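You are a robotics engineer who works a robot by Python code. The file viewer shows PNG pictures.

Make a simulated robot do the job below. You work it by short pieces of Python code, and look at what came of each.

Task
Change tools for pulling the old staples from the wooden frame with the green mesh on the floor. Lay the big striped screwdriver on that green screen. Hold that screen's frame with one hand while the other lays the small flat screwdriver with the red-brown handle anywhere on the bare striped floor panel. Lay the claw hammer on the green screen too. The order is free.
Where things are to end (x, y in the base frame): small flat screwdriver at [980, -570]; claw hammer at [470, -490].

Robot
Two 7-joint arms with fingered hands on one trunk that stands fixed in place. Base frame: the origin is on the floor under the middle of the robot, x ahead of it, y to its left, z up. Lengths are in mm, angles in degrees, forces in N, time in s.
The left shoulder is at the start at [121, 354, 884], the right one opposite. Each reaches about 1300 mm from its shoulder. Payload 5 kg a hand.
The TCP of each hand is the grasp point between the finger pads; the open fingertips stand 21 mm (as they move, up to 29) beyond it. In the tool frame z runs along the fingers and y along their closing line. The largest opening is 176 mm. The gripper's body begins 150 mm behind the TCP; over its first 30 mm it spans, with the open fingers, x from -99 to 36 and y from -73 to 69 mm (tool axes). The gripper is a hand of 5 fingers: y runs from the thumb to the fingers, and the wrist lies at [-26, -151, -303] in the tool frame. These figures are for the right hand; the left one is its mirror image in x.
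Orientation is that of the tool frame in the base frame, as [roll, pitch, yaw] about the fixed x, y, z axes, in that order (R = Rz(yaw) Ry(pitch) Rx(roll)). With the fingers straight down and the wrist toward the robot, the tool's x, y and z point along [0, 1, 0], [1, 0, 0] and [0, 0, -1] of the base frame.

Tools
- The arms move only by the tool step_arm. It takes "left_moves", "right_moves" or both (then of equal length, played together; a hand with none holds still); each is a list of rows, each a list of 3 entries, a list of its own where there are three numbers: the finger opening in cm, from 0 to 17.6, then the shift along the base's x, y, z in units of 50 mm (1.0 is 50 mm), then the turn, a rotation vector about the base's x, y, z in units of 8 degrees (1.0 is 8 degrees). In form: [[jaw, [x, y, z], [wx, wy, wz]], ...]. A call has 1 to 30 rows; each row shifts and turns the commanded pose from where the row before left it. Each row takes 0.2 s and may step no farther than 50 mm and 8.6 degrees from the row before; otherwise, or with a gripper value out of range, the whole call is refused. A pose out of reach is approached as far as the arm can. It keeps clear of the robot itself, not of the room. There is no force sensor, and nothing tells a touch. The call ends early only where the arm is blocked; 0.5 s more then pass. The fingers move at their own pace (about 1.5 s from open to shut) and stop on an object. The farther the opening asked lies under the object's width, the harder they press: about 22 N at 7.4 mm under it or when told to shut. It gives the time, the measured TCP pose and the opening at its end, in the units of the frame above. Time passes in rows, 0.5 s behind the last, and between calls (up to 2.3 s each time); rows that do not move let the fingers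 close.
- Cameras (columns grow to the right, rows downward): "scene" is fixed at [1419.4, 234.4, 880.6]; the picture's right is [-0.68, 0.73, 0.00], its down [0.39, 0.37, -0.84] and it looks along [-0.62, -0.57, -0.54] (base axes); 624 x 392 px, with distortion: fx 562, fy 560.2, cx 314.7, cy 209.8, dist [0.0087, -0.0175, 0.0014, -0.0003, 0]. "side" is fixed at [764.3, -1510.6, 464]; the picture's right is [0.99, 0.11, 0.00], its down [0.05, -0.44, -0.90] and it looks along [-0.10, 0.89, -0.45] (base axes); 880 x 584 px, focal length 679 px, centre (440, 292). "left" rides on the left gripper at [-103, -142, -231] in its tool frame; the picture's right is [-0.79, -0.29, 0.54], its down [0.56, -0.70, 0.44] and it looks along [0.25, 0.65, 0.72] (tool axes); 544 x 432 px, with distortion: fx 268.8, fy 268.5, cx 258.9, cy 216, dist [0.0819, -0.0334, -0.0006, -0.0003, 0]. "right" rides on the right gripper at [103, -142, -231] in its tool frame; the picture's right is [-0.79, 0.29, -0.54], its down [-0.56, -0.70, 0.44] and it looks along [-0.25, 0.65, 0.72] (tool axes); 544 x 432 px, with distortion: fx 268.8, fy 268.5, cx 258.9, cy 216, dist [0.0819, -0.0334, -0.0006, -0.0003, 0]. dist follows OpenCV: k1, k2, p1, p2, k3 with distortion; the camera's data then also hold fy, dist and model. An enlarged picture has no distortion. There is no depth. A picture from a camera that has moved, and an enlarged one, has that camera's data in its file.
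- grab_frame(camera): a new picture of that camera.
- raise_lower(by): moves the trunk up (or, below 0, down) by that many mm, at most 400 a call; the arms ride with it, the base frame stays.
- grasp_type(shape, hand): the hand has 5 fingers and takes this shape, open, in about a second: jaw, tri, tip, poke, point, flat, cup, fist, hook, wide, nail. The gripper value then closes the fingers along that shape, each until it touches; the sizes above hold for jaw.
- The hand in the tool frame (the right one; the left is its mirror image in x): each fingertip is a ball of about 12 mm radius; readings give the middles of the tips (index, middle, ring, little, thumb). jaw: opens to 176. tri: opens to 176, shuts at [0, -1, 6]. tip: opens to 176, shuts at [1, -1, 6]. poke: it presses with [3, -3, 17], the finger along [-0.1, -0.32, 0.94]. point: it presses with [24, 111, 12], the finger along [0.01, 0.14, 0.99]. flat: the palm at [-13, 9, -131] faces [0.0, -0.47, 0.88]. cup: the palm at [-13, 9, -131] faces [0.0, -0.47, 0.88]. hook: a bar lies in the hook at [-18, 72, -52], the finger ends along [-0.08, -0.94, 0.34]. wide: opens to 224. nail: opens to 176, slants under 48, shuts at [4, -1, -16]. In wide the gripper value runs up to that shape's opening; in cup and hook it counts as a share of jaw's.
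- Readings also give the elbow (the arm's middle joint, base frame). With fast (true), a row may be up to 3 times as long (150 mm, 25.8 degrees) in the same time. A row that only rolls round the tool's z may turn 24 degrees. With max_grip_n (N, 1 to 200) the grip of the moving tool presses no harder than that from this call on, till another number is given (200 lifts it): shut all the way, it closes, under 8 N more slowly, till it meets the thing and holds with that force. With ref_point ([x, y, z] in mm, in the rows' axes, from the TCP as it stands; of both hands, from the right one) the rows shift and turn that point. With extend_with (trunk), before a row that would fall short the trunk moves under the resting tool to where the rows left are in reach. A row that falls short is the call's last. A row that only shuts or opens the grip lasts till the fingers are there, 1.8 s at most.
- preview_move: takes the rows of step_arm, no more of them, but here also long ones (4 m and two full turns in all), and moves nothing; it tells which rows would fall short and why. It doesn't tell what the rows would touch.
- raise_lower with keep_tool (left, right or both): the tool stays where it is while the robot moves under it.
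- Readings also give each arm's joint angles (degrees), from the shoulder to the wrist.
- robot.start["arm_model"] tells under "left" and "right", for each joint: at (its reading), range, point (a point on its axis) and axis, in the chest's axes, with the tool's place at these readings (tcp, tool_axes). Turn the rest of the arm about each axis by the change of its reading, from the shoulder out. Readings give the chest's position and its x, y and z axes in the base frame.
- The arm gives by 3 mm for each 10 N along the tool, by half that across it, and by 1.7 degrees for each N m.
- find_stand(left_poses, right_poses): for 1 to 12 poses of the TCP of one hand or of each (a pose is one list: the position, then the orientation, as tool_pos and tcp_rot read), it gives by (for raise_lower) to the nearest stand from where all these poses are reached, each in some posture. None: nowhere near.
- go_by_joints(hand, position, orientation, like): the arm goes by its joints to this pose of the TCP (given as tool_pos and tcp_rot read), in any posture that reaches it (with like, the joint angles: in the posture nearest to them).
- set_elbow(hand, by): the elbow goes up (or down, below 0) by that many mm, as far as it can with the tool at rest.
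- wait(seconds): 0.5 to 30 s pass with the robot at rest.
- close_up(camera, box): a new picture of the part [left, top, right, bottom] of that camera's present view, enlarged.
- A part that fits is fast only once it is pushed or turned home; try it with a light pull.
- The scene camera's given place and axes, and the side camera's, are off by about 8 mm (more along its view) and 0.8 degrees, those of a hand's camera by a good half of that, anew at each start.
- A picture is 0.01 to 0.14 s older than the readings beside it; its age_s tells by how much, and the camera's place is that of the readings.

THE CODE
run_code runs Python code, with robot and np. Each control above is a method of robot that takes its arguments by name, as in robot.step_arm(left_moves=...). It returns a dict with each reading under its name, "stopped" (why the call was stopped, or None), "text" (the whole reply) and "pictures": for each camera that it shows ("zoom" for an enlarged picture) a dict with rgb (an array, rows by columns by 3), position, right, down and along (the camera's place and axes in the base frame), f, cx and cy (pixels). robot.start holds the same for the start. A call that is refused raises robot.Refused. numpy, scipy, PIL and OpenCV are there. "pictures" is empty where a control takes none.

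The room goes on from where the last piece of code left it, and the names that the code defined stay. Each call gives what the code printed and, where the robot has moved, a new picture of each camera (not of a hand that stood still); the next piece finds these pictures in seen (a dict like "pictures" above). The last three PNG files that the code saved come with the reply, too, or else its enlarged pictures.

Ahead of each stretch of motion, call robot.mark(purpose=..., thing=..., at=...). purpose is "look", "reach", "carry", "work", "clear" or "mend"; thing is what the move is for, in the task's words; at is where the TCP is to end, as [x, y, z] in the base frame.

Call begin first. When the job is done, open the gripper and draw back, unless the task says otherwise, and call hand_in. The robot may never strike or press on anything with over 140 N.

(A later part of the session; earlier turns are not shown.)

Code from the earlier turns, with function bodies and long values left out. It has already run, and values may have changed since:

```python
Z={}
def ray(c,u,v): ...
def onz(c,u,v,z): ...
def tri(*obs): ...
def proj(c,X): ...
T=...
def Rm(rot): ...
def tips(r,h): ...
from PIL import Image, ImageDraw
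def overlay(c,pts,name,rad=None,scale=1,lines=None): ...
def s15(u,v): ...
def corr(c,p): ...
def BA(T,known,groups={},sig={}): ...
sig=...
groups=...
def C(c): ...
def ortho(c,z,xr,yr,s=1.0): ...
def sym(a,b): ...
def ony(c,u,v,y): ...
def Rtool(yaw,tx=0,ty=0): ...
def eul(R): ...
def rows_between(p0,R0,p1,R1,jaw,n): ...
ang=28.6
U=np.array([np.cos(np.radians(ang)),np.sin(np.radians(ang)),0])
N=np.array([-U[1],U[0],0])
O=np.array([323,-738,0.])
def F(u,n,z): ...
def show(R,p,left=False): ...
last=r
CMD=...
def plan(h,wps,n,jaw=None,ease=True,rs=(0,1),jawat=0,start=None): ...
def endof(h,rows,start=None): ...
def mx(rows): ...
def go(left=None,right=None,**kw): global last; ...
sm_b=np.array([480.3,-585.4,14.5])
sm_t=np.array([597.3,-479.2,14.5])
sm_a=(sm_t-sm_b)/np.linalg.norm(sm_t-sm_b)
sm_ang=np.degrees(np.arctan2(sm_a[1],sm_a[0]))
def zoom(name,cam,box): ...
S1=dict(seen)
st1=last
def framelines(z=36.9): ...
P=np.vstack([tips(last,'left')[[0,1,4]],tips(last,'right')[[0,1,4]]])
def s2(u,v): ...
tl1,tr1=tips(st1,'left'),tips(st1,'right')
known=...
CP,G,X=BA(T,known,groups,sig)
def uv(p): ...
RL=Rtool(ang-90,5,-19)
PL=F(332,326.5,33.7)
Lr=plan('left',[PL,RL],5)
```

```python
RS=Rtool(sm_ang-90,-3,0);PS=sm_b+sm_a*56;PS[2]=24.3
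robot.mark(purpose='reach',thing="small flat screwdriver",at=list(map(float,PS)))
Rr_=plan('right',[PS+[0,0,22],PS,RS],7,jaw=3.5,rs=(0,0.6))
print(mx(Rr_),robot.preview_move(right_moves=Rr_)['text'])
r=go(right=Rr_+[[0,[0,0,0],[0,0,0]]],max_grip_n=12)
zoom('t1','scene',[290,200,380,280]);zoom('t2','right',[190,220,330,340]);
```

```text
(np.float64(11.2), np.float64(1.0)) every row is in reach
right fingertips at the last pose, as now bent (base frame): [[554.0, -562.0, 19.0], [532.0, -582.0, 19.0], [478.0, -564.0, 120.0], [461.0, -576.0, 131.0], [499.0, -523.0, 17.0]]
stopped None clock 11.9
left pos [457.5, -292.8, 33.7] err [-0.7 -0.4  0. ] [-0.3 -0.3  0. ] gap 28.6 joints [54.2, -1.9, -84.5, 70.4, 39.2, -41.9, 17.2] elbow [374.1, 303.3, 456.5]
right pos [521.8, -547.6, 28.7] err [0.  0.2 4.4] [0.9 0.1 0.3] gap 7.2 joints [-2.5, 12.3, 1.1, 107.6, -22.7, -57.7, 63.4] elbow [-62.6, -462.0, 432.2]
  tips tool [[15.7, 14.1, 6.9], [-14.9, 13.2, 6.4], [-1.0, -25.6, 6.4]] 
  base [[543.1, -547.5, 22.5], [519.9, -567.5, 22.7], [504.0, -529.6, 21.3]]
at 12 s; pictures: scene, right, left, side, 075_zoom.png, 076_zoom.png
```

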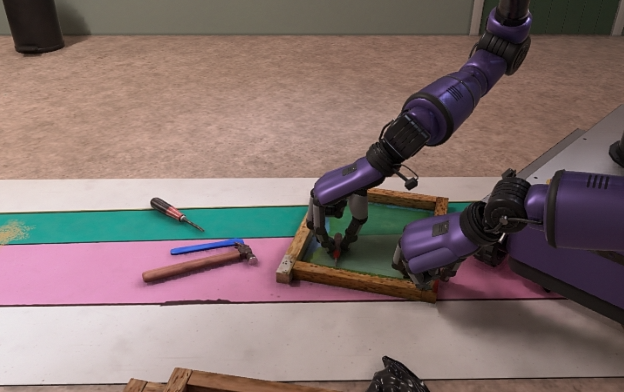

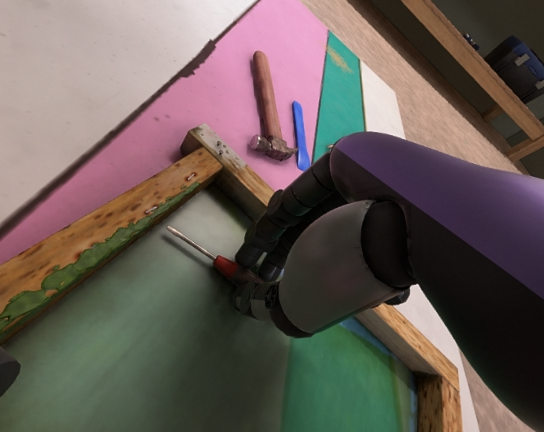

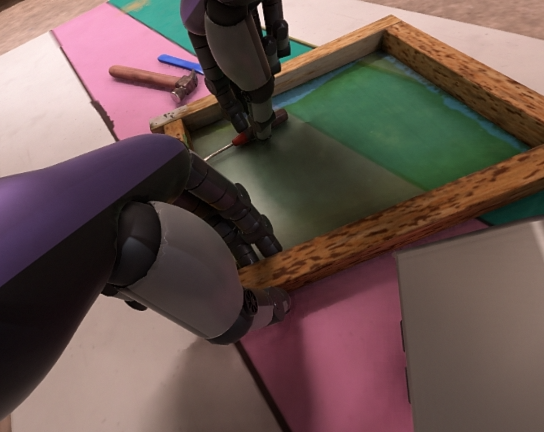

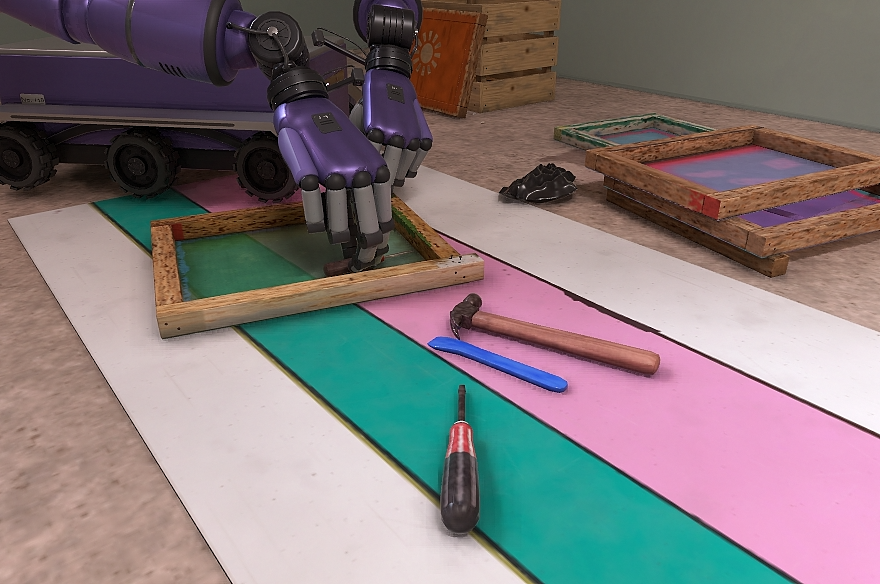

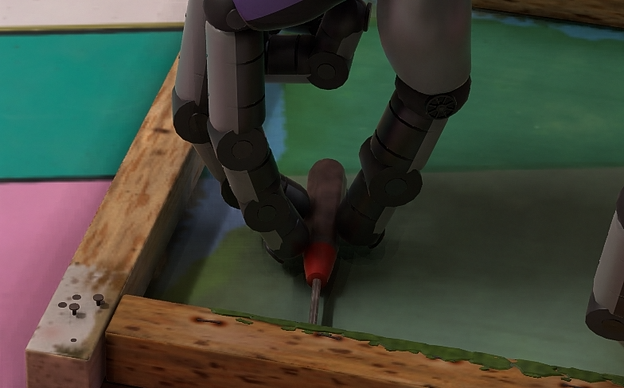

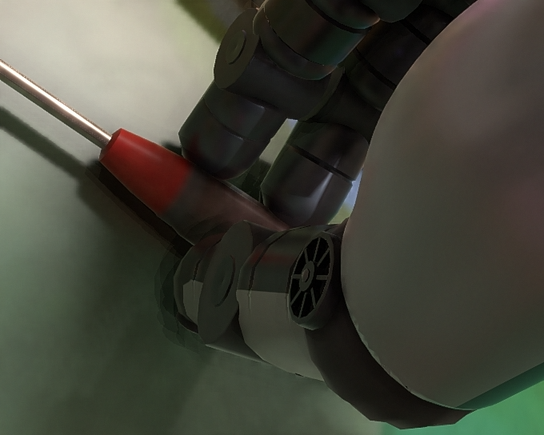

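```python
zoom('t1','left',[205,80,305,165]);zoom('t2','side',[315,220,415,290]);zoom('t3','scene',[315,225,360,270])
P=tips(last,'right')[[0,1,4]]
for k in ['t1','t2','t3']: overlay(C(Z[k]),P,k+'.png',rad=12,scale=1.3,lines=[[sm_b,sm_t]])
```

```text
at 12 s; pictures: t1.png, t2.png, t3.png
```

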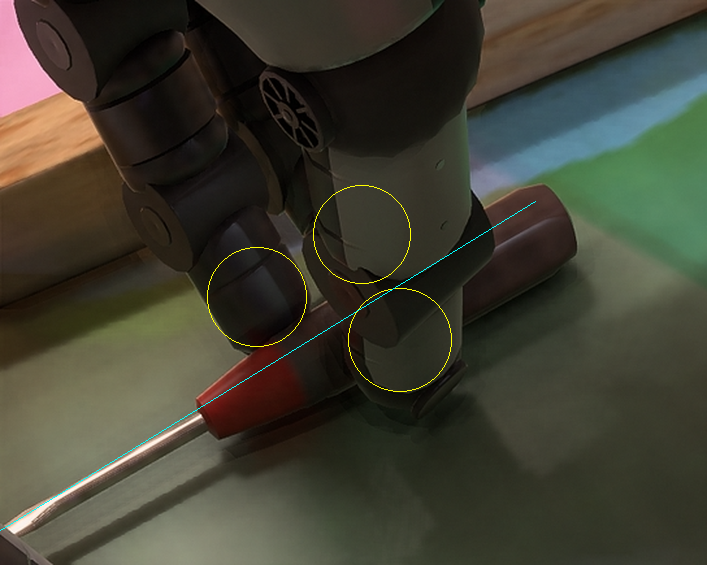

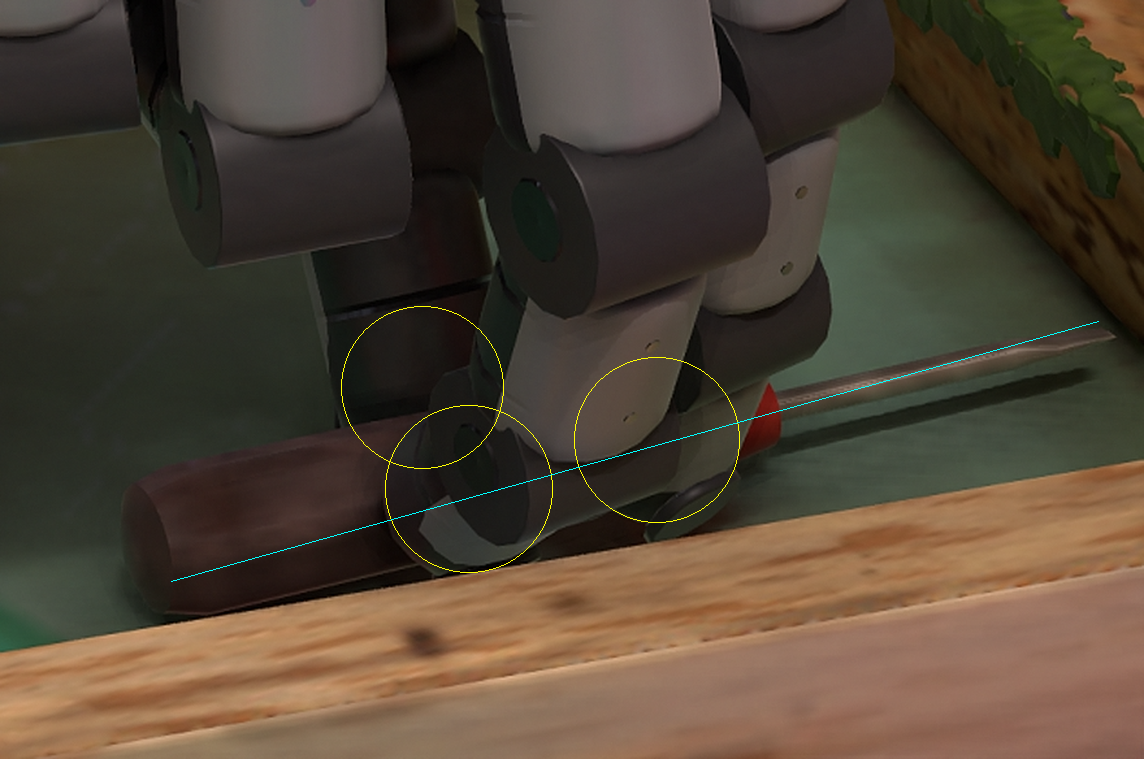

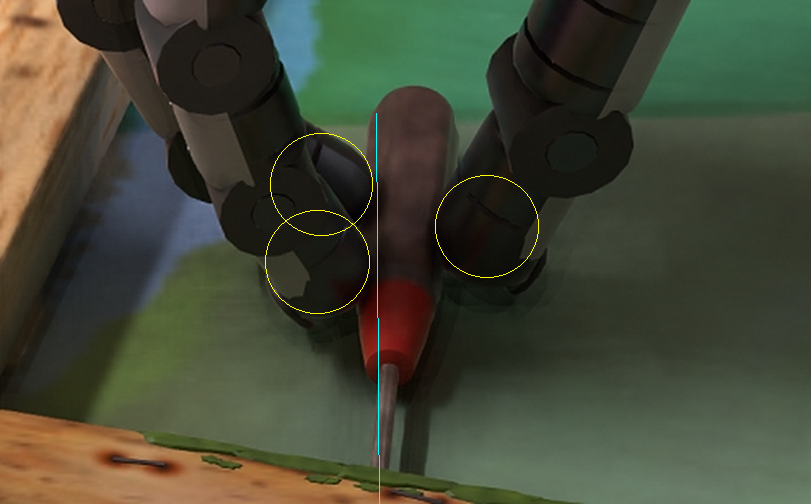

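```python
robot.mark(purpose='carry',thing="small flat screwdriver",at=[972,-578,29])
rows=[[0,[0,0,d/50],[0,0,0]] for d in(5,8,10,14,16,12)]
r=go(right=rows)
zoom('t1','left',[185,30,325,150]);zoom('t2','side',[305,180,435,280]);
```

```text
stopped None clock 13.6
left pos [458.0, -293.7, 33.4] err [-0.2 -1.3 -0.3] [-0.3 -0.4  0. ] gap 29.2 joints [54.3, -1.8, -84.4, 70.5, 39.2, -41.9, 17.1] elbow [375.9, 303.4, 459.0]
right pos [522.1, -548.5, 89.4] err [ 0.3 -0.7  0.1] [ 0.2 -0.2 -0. ] gap 5.7 joints [-4.1, 13.4, 1.9, 115.8, -21.1, -63.8, 61.1] elbow [-73.7, -471.3, 437.8]
  tips tool [[15.3, 14.5, 6.8], [-14.9, 13.2, 6.4], [-1.6, -24.1, 6.2]] 
  base [[543.4, -549.2, 83.4], [520.2, -568.5, 83.6], [505.0, -532.0, 81.9]]
at 14 s; pictures: scene, right, side, 082_zoom.png, 083_zoom.png
```

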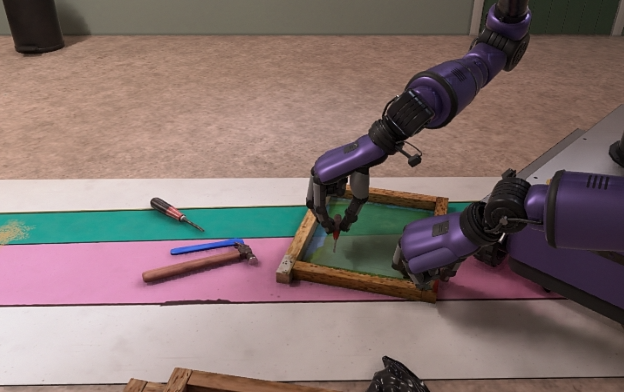

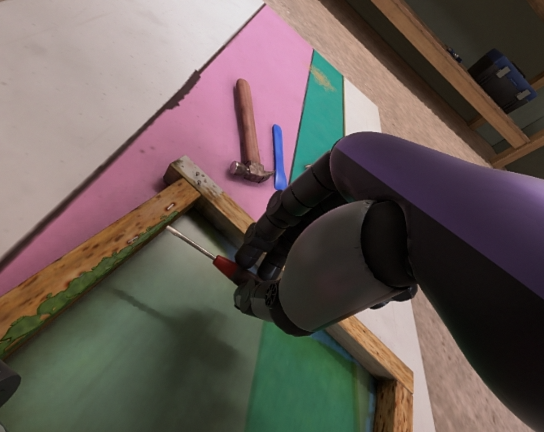

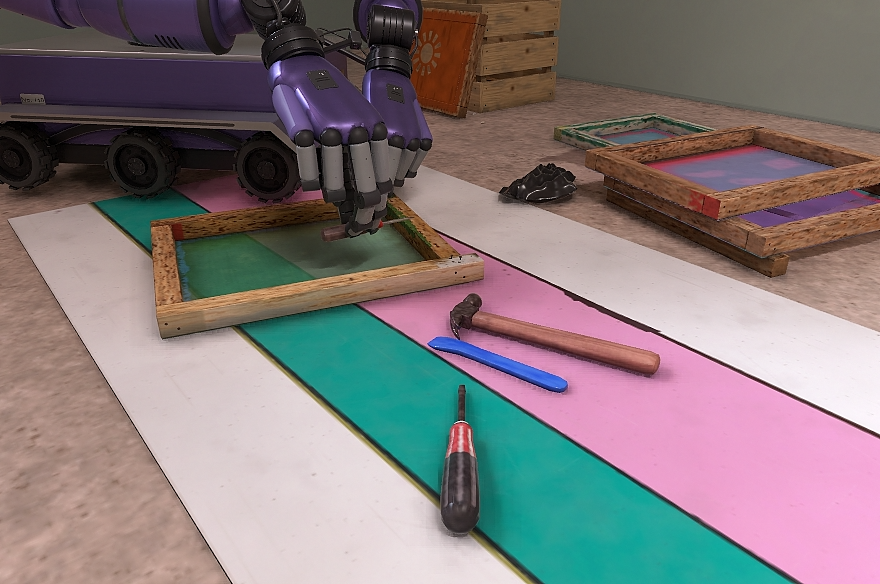

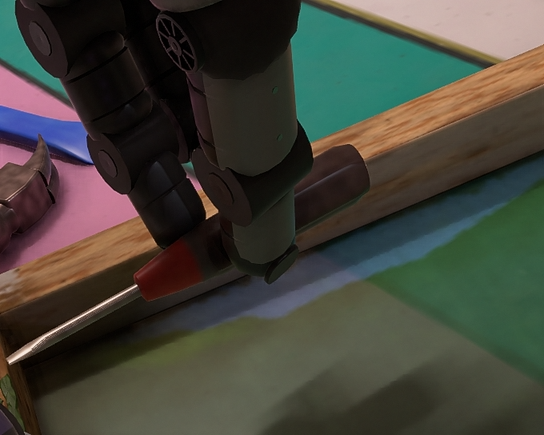

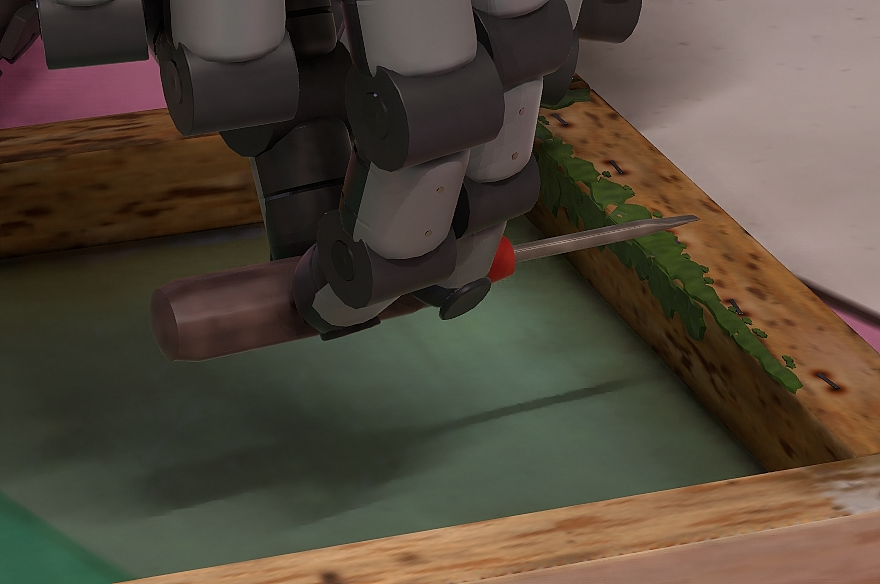

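```python
RP=Rtool(-15,-3,0);PP=np.array([980,-570,0.])-RP@[14,-5,0];PP[2]=27.8
robot.mark(purpose='carry',thing="small flat screwdriver",at=list(map(float,PP)))
Rr_=plan('right',[[620,-555,102],[860,-574,92],PP+[-14,1,30],PP+[0,0,8],RP],17,rs=(0.05,0.9))
Rr_+=[[0,[0,0,-5/50],[0,0,0]],[0,[0,0,-3/50],[0,0,0]]]
pv=robot.preview_move(right_moves=Rr_)['text'];print(PP,mx(Rr_),pv)
if pv.startswith('every'):
    r=go(right=Rr_)
    zoom('t1','right',[130,190,330,350]);zoom('t2','side',[570,230,760,350]);
```

```text
[ 981.2 -584.8   27.8] (np.float64(34.0), np.float64(2.6)) every row is in reach
right fingertips at the last pose, as now bent (base frame): [[999.0, -573.0, 22.0], [990.0, -603.0, 21.0], [954.0, -623.0, 132.0], [947.0, -642.0, 142.0], [958.0, -580.0, 21.0]]
stopped None clock 17.9
left pos [458.2, -293.5, 33.5] err [ 0.  -1.1 -0.2] [-0.2 -0.4  0.1] gap 28.2 joints [54.3, -1.9, -84.4, 70.6, 39.2, -42.1, 17.2] elbow [375.9, 299.1, 457.0]
right pos [981.6, -585.1, 28.9] err [ 0.4 -0.3  1.1] [ 0.1 -0.1  0.2] gap 5.8 joints [52.9, 21.4, -16.3, 46.6, 15.4, -33.7, 19.1] elbow [377.8, -527.5, 490.6]
  tips tool [[16.5, 13.0, 6.7], [-14.9, 13.2, 6.4], [-0.5, -22.8, 6.3]] 
  base [[998.7, -572.5, 22.9], [990.9, -603.0, 23.2], [959.8, -579.8, 21.4]]
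at 18 s; pictures: scene, right, side, 087_zoom.png, 088_zoom.png
```

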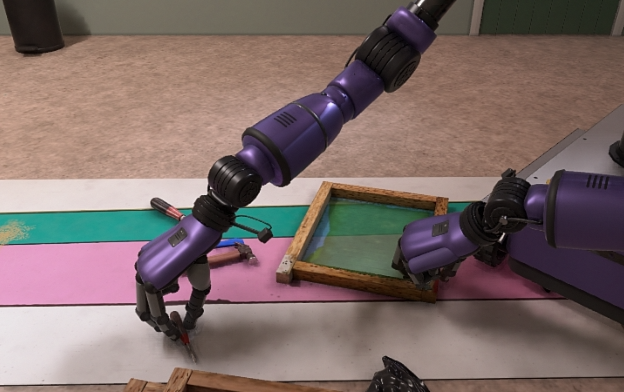

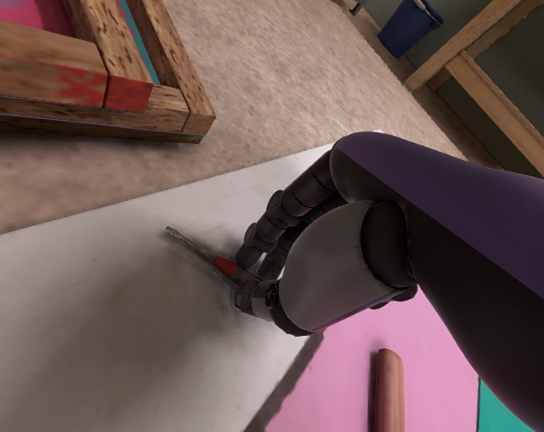

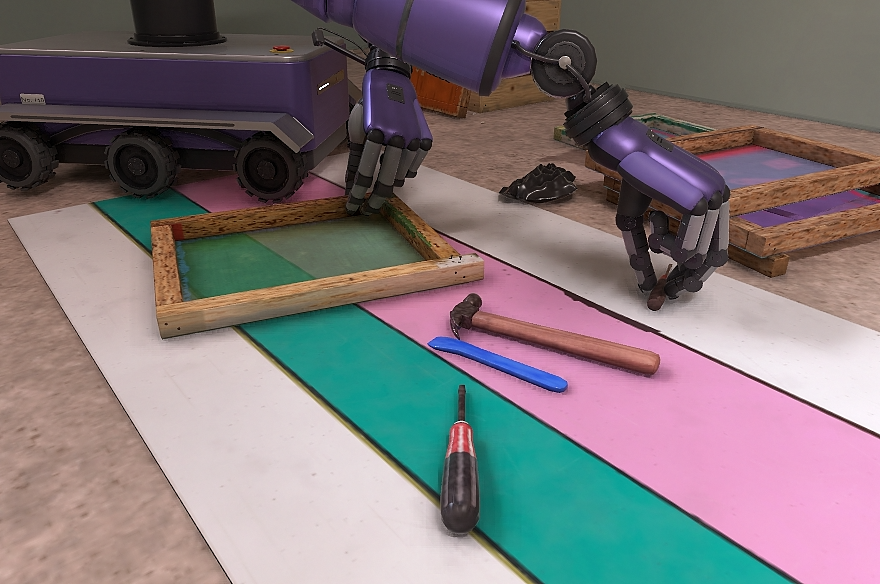

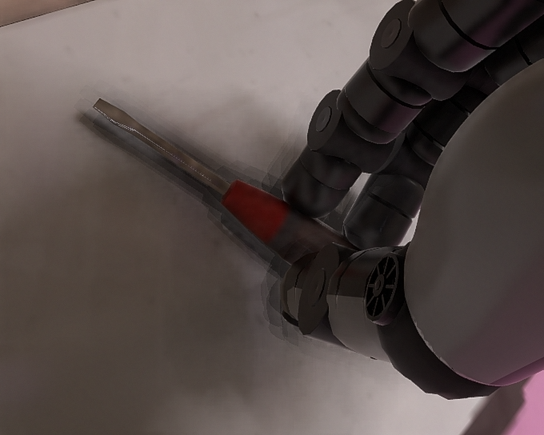

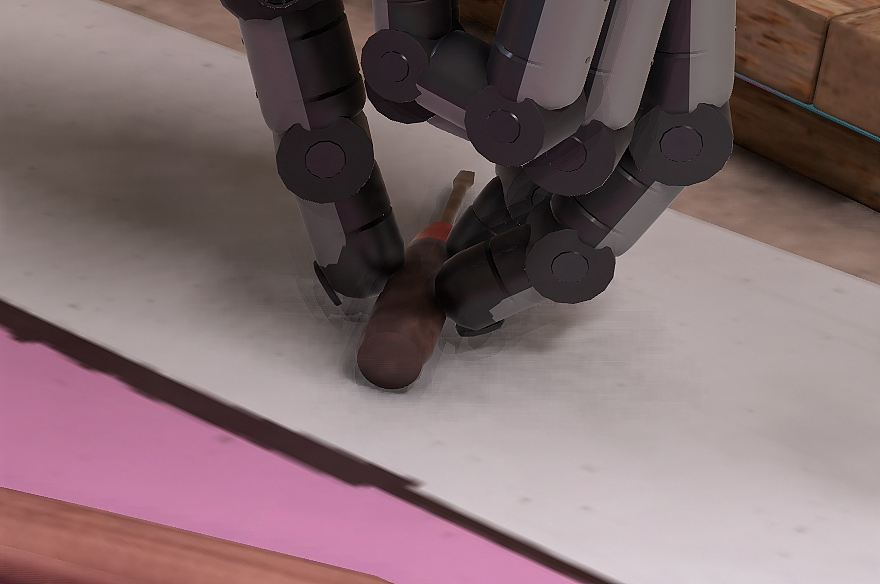

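```python
zoom('s8','side',[420,280,680,400])
Rv=C(S1['right'])
a=ortho(C(Z['s8']),16,(640,980),(-880,-620),2.5);b=ortho(C(Z['c1']),16,(640,980),(-880,-620),2.5)
c_=ortho(Rv,16,(640,980),(-880,-620),2.5);d_=ortho(C(Z['l1']),16,(640,980),(-880,-620),2.5)
im=Image.new('RGB',(a.width*2,a.height*2))
for i,q in enumerate([a,b,c_,d_]): im.paste(q,((i%2)*a.width,(i//2)*a.height))
im.save('a.png')
Image.fromarray(Z['s8']['rgb']).save('b.png')
```

```text
at 18 s; pictures: a.png, b.png
```

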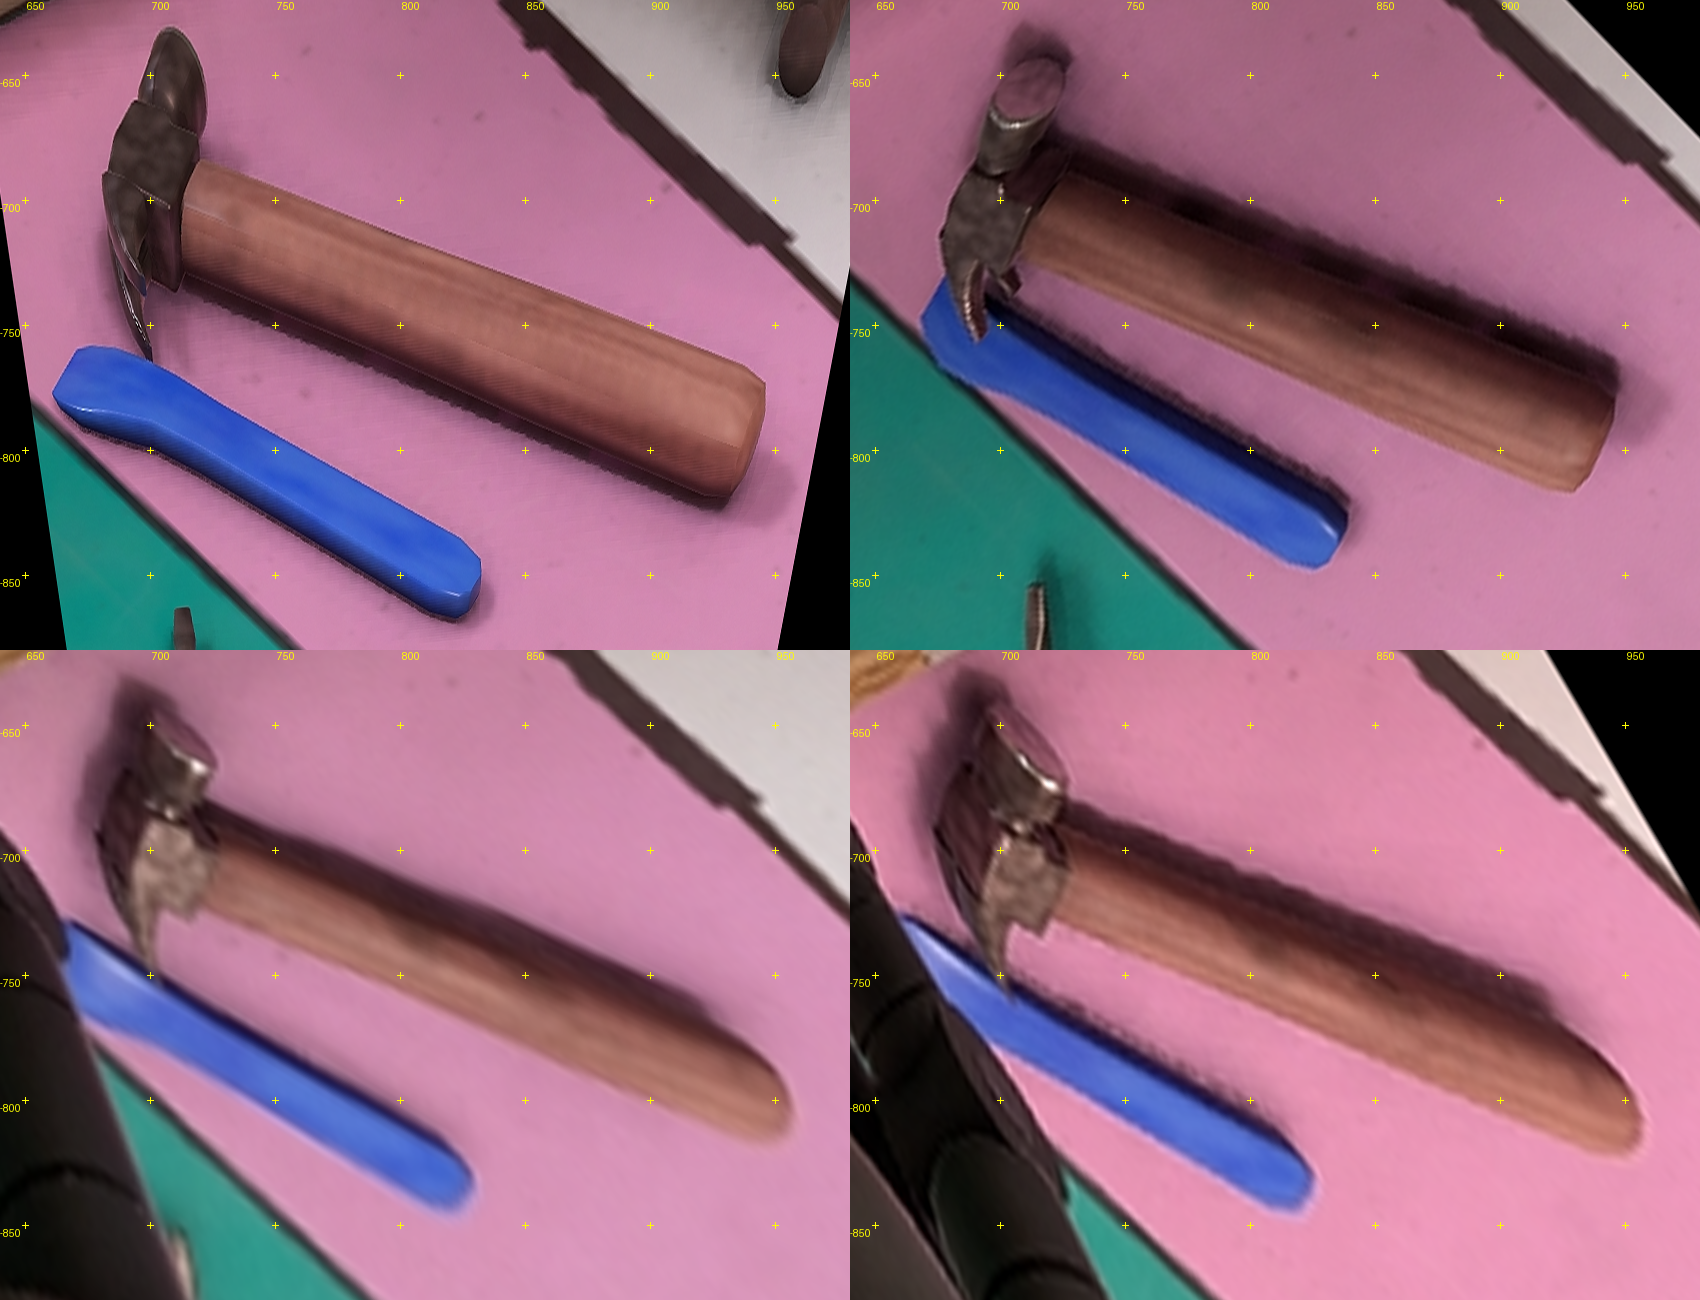

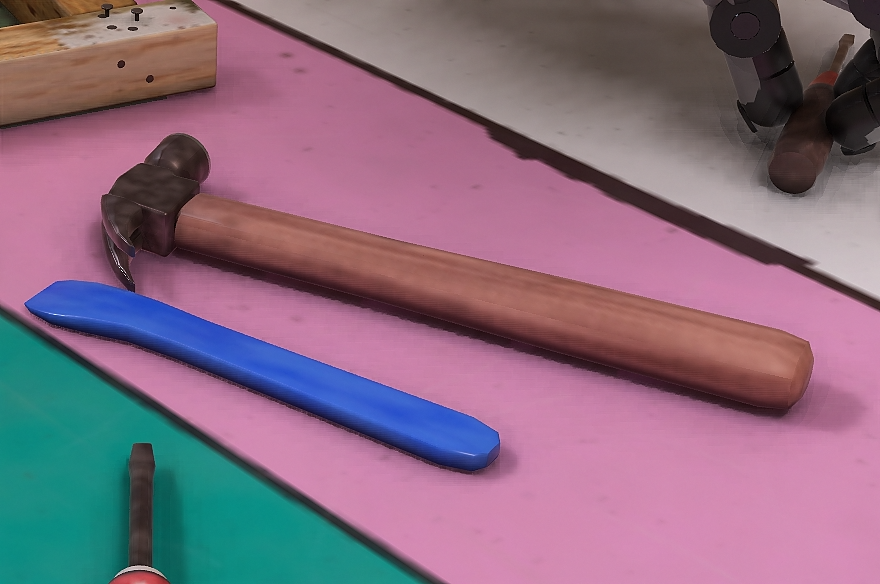

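```python
h_ang=157.4;h_a=np.array([np.cos(np.radians(h_ang)),np.sin(np.radians(h_ang)),0]);neck=np.array([716,-706.3,16.])
RH=Rtool(h_ang-90,-1,-4);PH=neck-h_a*34+Rtool(h_ang-90)[:,1]*3;PH[2]=28.2
p0=CMD['right'][0]
rel=[[4.4,[0,0,1.5/50],[0,0,0]],[4.4,[0,0,1.5/50],[0,0,0]],[4.4,[0,0,3/50],[0,0,0]],[4.4,[0,0,12/50],[0,0,0]],[4.4,[0,0,20/50],[0,0,0]]]
s_=endof('right',rel)
mv=plan('right',[p0+[-25,-12,62],[840,-665,98],PH+[0,0,42],RH],14,start=s_,rs=(0.05,0.95))
pv=robot.preview_move(right_moves=rel+mv+[[4.4,[0,0,-44/50],[0,0,0]]])['text'];print(PH,mx(mv),pv)
if pv.startswith('every'):
    robot.mark(purpose='clear',thing="small flat screwdriver",at=list(map(float,s_[0])))
    r=go(right=rel)
    robot.mark(purpose='reach',thing="claw hammer",at=list(map(float,PH)))
    r=go(right=mv)
```

```text
[ 748.5 -716.6   28.2] (np.float64(24.5), np.float64(7.6)) every row is in reach
right fingertips at the last pose, as now bent (base frame): [[739.0, -698.0, 18.0], [767.0, -710.0, 20.0], [777.0, -743.0, 134.0], [794.0, -751.0, 145.0], [741.0, -738.0, 20.0]]
stopped None clock 19.4
left pos [458.1, -293.7, 32.9] err [-0.1 -1.3 -0.8] [-0.2 -0.4 -0.1] gap 30.8 joints [54.3, -1.8, -84.4, 70.5, 39.2, -42.0, 17.2] elbow [375.9, 299.1, 457.0]
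right pos [980.5, -583.9, 63.2] err [-0.7  0.9 -2.6] [-0.1  0.   0.2] gap 44.1 joints [50.9, 22.9, -15.4, 54.2, 14.8, -39.2, 20.6] elbow [360.7, -537.5, 488.3]
  tips tool [[16.0, 33.9, 6.9], [-14.9, 33.7, 6.2], [-0.1, -36.8, 4.8]] 
  base [[1017.7, -577.2, 58.1], [1009.5, -607.0, 58.8], [945.2, -574.7, 56.5]]
stopped None clock 22.7
left pos [457.3, -292.5, 32.1] err [-0.9 -0.1 -1.6] [-0.2 -0.4 -0.1] gap 31.3 joints [54.2, -1.8, -84.4, 70.5, 39.2, -41.9, 17.1] elbow [376.3, 300.8, 454.6]
right pos [747.6, -716.3, 72.3] err [-0.9  0.3  2.1] [0.1 0.1 0.2] gap 44.5 joints [48.1, 44.0, -21.0, 43.7, 94.6, -68.6, -105.3] elbow [303.4, -690.9, 565.0]
  tips tool [[16.0, 33.9, 6.9], [-14.9, 33.7, 6.2], [0.2, -35.9, 4.4]] 
  base [[746.3, -678.9, 65.0], [774.6, -690.9, 67.8], [734.0, -749.4, 67.2]]
at 23 s; pictures: scene, right, side
```

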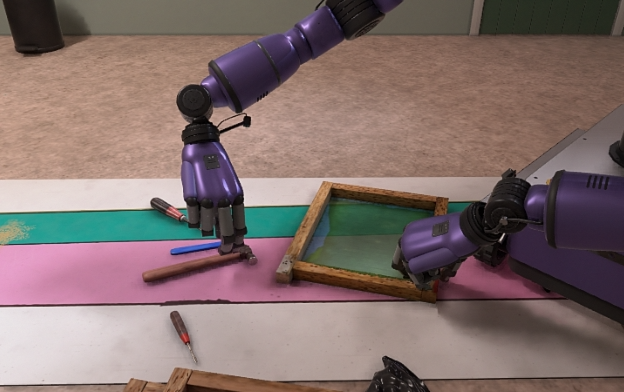

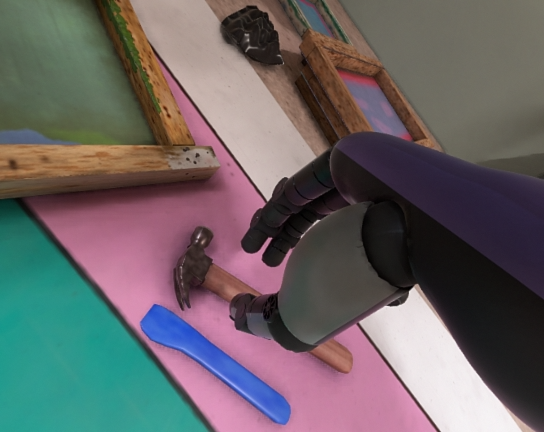

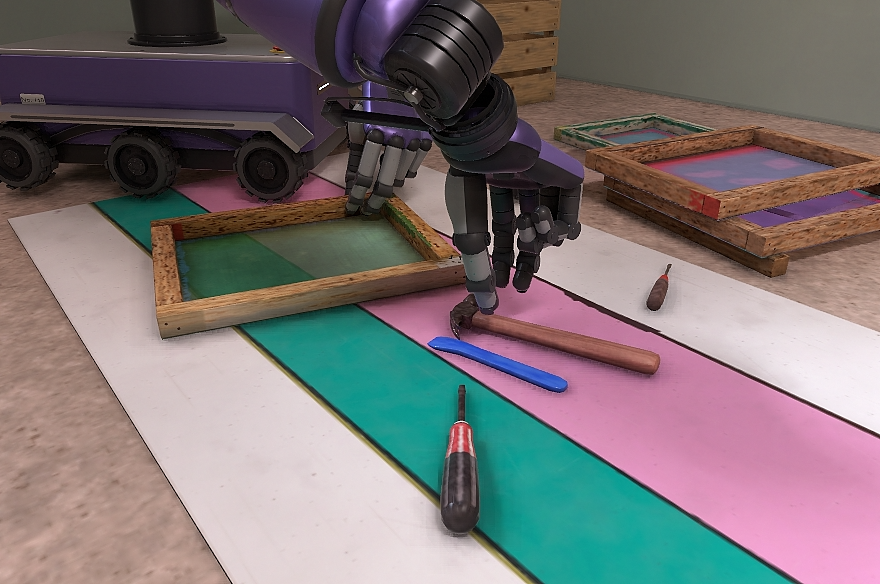

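```python
for k in seen: seen[k]['cam']=k
S2=dict(seen)
zoom('r4','right',[140,200,380,432]);zoom('c7','scene',[140,290,240,380]);zoom('s9','side',[610,245,720,325])
hp=np.array([-h_a[1],h_a[0],0])
overlay(C(Z['r4']),tips(last,'right')[[0,1,4]]-[0,0,44],'a.png',rad=12,scale=2,lines=[[neck,neck-h_a*240],[neck+hp*11.5,neck-h_a*240+hp*13.5],[neck-hp*11.5,neck-h_a*240-hp*13.5]])
overlay(C(Z['c7']),[[980,-570,14]],'b.png');overlay(C(Z['s9']),[[980,-570,14]],'c.png')
```

```text
at 23 s; pictures: a.png, b.png, c.png
```

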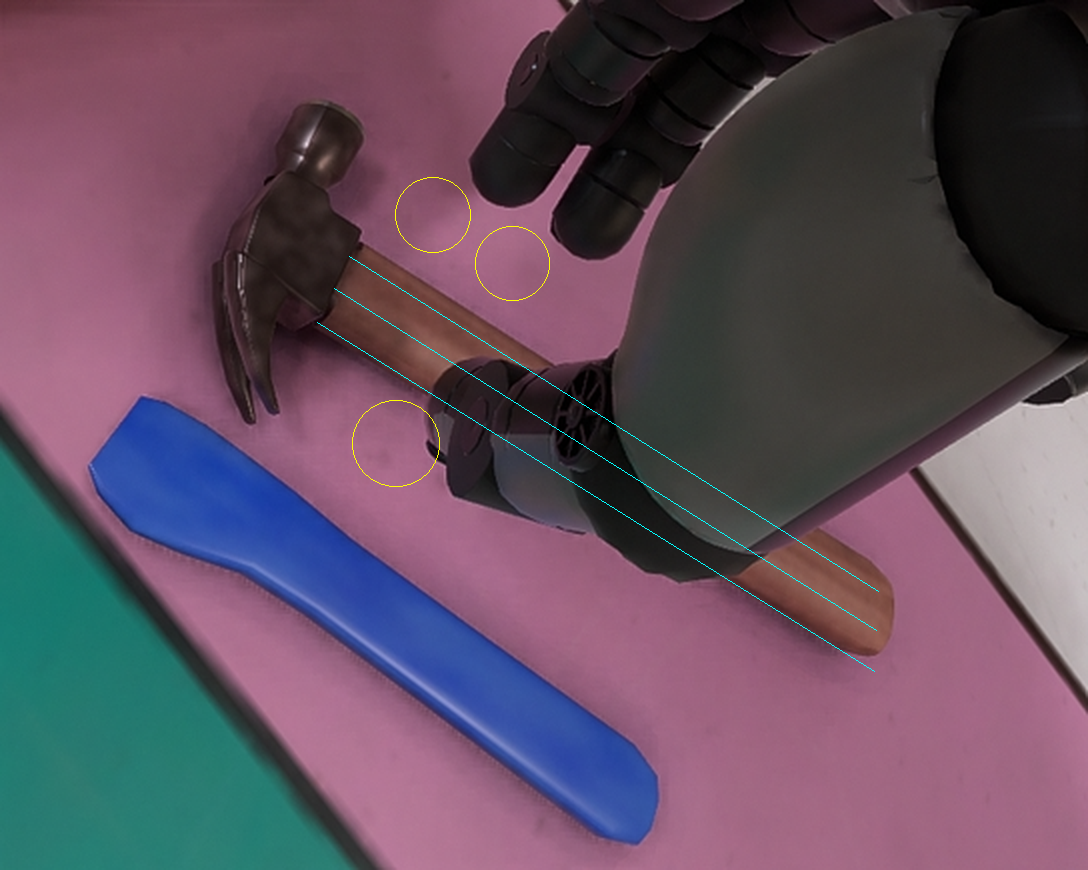

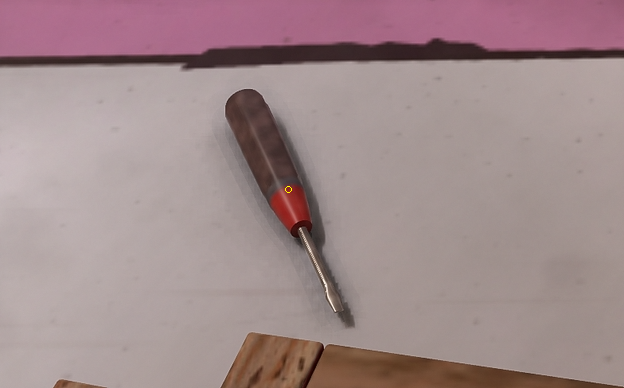

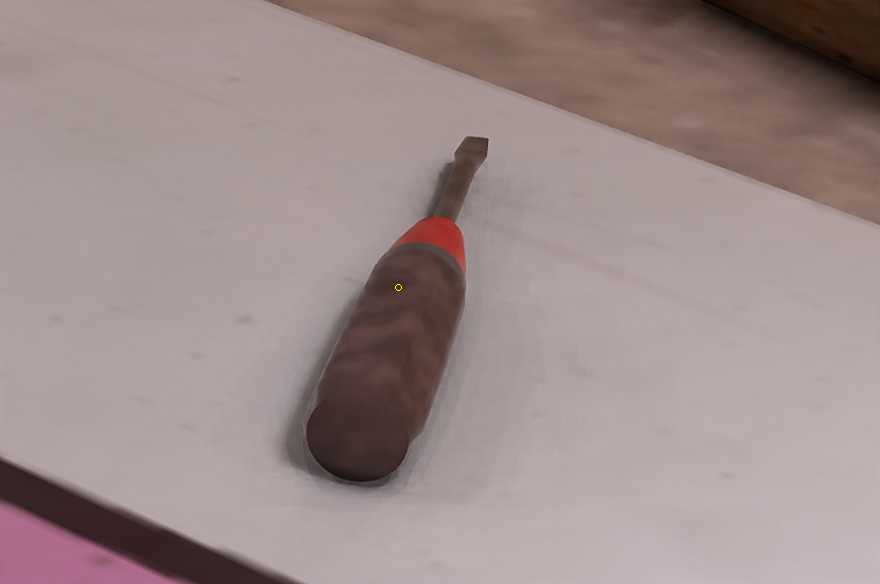

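```python
p0=CMD['left'][0]
rel=[[5.4,[0,0,0],[0,0,0]],[5.4,[0,0,8/50],[0,0,0]],[5.4,[2/50,1/50,18/50],[0,0,0]]]
s_=endof('left',rel)
mv=plan('left',[p0+[15,12,70],[560,-180,180],[640,-70,220],Rtool(-25)],13,start=s_,rs=(0.1,1))
pv=robot.preview_move(left_moves=rel+mv)['text'];print(mx(mv),pv)
if pv.startswith('every'):
    robot.mark(purpose='clear',thing="green screen's frame",at=[640,-70,220])
    r=go(left=rel+mv)
    h_ang=158.2;RH=Rtool(h_ang-90,-1,-4);PH=np.array([749.2,-715.4,28.0])
    robot.mark(purpose='reach',thing="claw hammer",at=list(map(float,PH)))
    r=go(right=plan('right',[PH,RH],6)+[[0,[0,0,0],[0,0,0]]],max_grip_n=24)
    zoom('t1','right',[170,200,330,350]);zoom('t2','side',[430,260,560,350]);
```

```text
(np.float64(33.8), np.float64(4.1)) every row is in reach
left fingertips at the last pose, as now bent (base frame): [[655.0, -94.0, 214.0], [668.0, -67.0, 214.0], [651.0, -28.0, 335.0], [657.0, -7.0, 343.0], [611.0, -57.0, 215.0]]
stopped None clock 27.1
left pos [639.1, -71.8, 218.8] err [-0.9 -1.8 -1.2] [-0.4 -0.1  0.4] gap 56.5 joints [54.7, 15.7, -72.4, 107.9, 4.7, -77.6, 52.5] elbow [382.0, 456.5, 467.6]
  tips tool [[-14.7, 39.9, 7.4], [16.4, 39.7, 6.2], [0.2, -40.7, 4.6]] 
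  base [[669.3, -101.8, 211.6], [682.0, -73.5, 212.7], [602.2, -54.7, 214.1]]
right pos [747.9, -715.7, 70.2] err [-0.6  0.9  0. ] [-0.1  0.3 -0. ] gap 44.5 joints [48.1, 44.3, -21.2, 44.4, 94.3, -68.6, -104.5] elbow [303.8, -694.6, 559.5]
stopped None clock 30.4
left pos [639.3, -71.9, 218.4] err [-0.7 -1.9 -1.6] [-0.  -0.1  0.3] gap 56.5 joints [54.8, 15.5, -72.6, 107.7, 4.5, -78.0, 52.4] elbow [382.3, 454.3, 467.6]
right pos [750.7, -715.4, 28.4] err [1.5 0.  0.4] [ 0.3  0.2 -0.2] gap 20.6 joints [53.7, 39.3, -21.5, 30.3, 93.3, -69.2, -114.0] elbow [347.0, -658.5, 557.6]
  tips tool [[15.6, 19.8, 6.6], [-15.4, 20.0, 5.6], [-0.4, -26.8, 5.1]] 
  base [[744.1, -691.2, 21.2], [772.8, -702.7, 24.2], [741.4, -740.4, 22.8]]
at 30 s; pictures: scene, right, left, side, 101_zoom.png, 102_zoom.png
```

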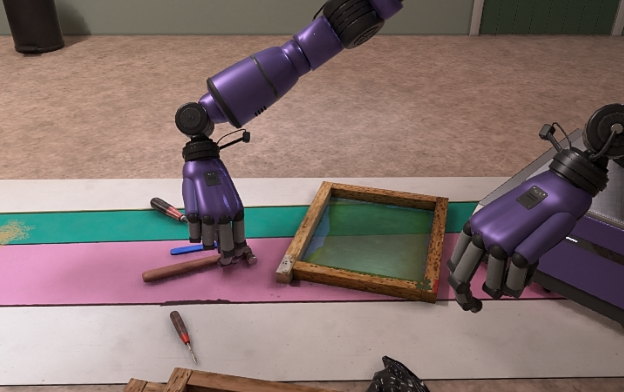

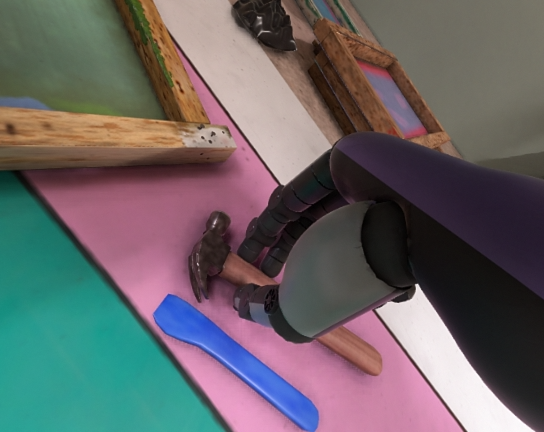

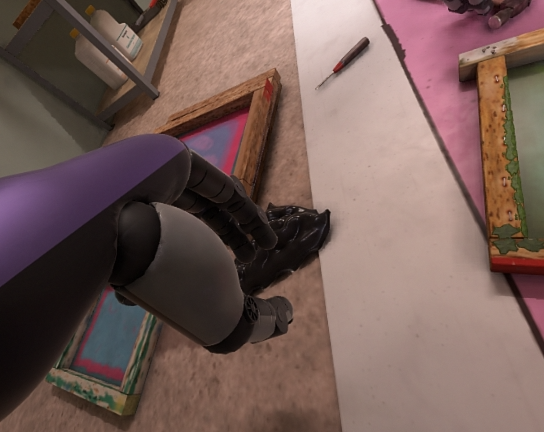

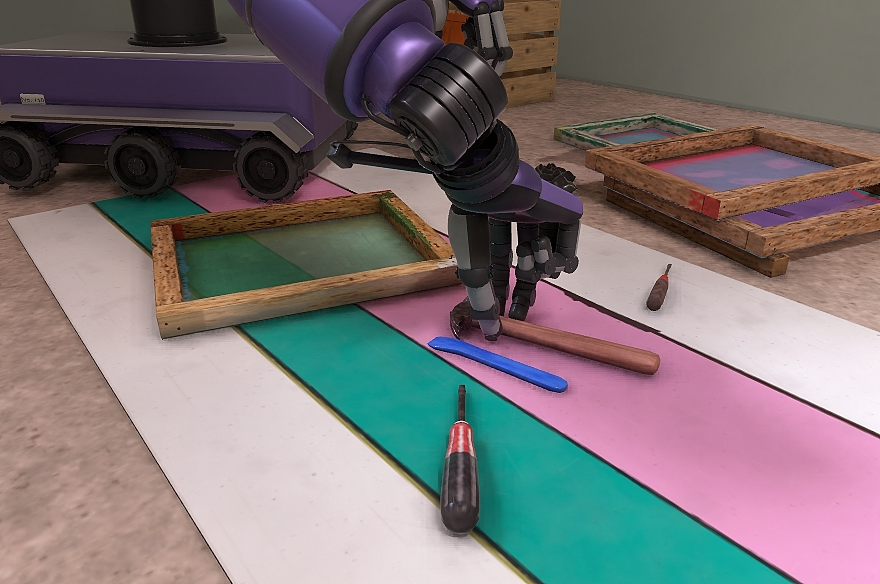

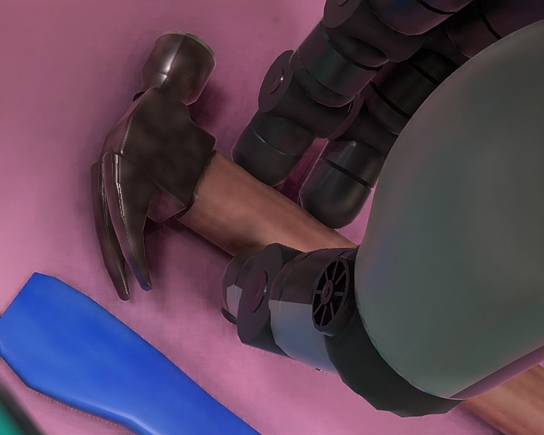

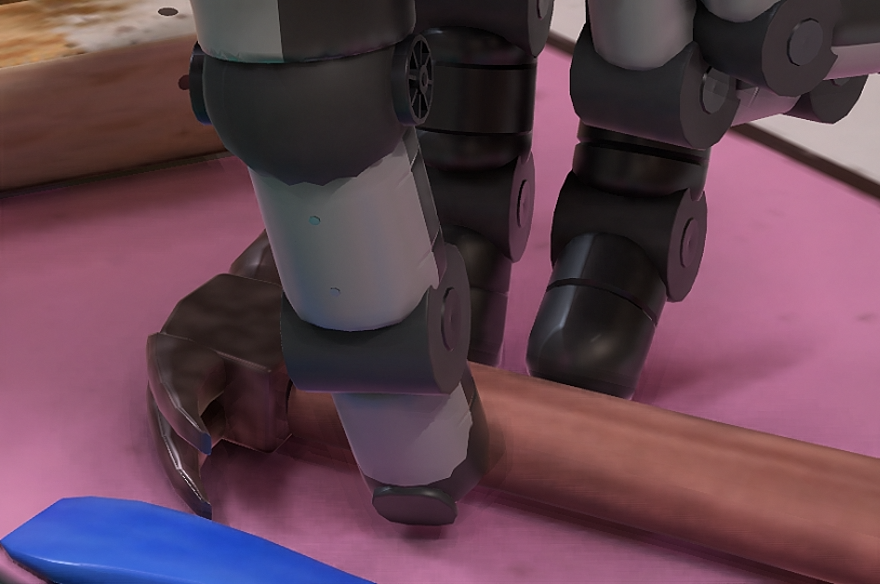

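```python
robot.mark(purpose='carry',thing="claw hammer",at=[487,-461,30])
r=go(right=[[0,[0,0,d/50],[0,0,0]] for d in(2,4,6,7,6)])
zoom('t1','right',[170,200,400,400]);zoom('t2','side',[430,250,680,390]);
```

```text
stopped None clock 32.0
left pos [638.8, -72.1, 218.6] err [-1.2 -2.1 -1.4] [ 0.  -0.1  0.3] gap 56.5 joints [54.7, 15.6, -72.6, 107.7, 4.5, -77.8, 52.4] elbow [382.3, 453.2, 469.1]
right pos [749.0, -716.5, 51.3] err [-0.2 -1.1 -1.7] [ 0.1  0.1 -0. ] gap 0.0 joints [50.4, 42.6, -22.8, 38.9, 95.1, -68.5, -108.6] elbow [318.6, -679.5, 562.9]
  tips tool [[15.2, 10.3, 6.7], [-15.6, 9.9, 7.7], [0.3, -16.2, 5.0]] 
  base [[739.2, -701.3, 43.8], [767.7, -713.2, 44.9], [743.1, -731.5, 46.0]]
at 32 s; pictures: scene, right, side, 105_zoom.png, 106_zoom.png
```

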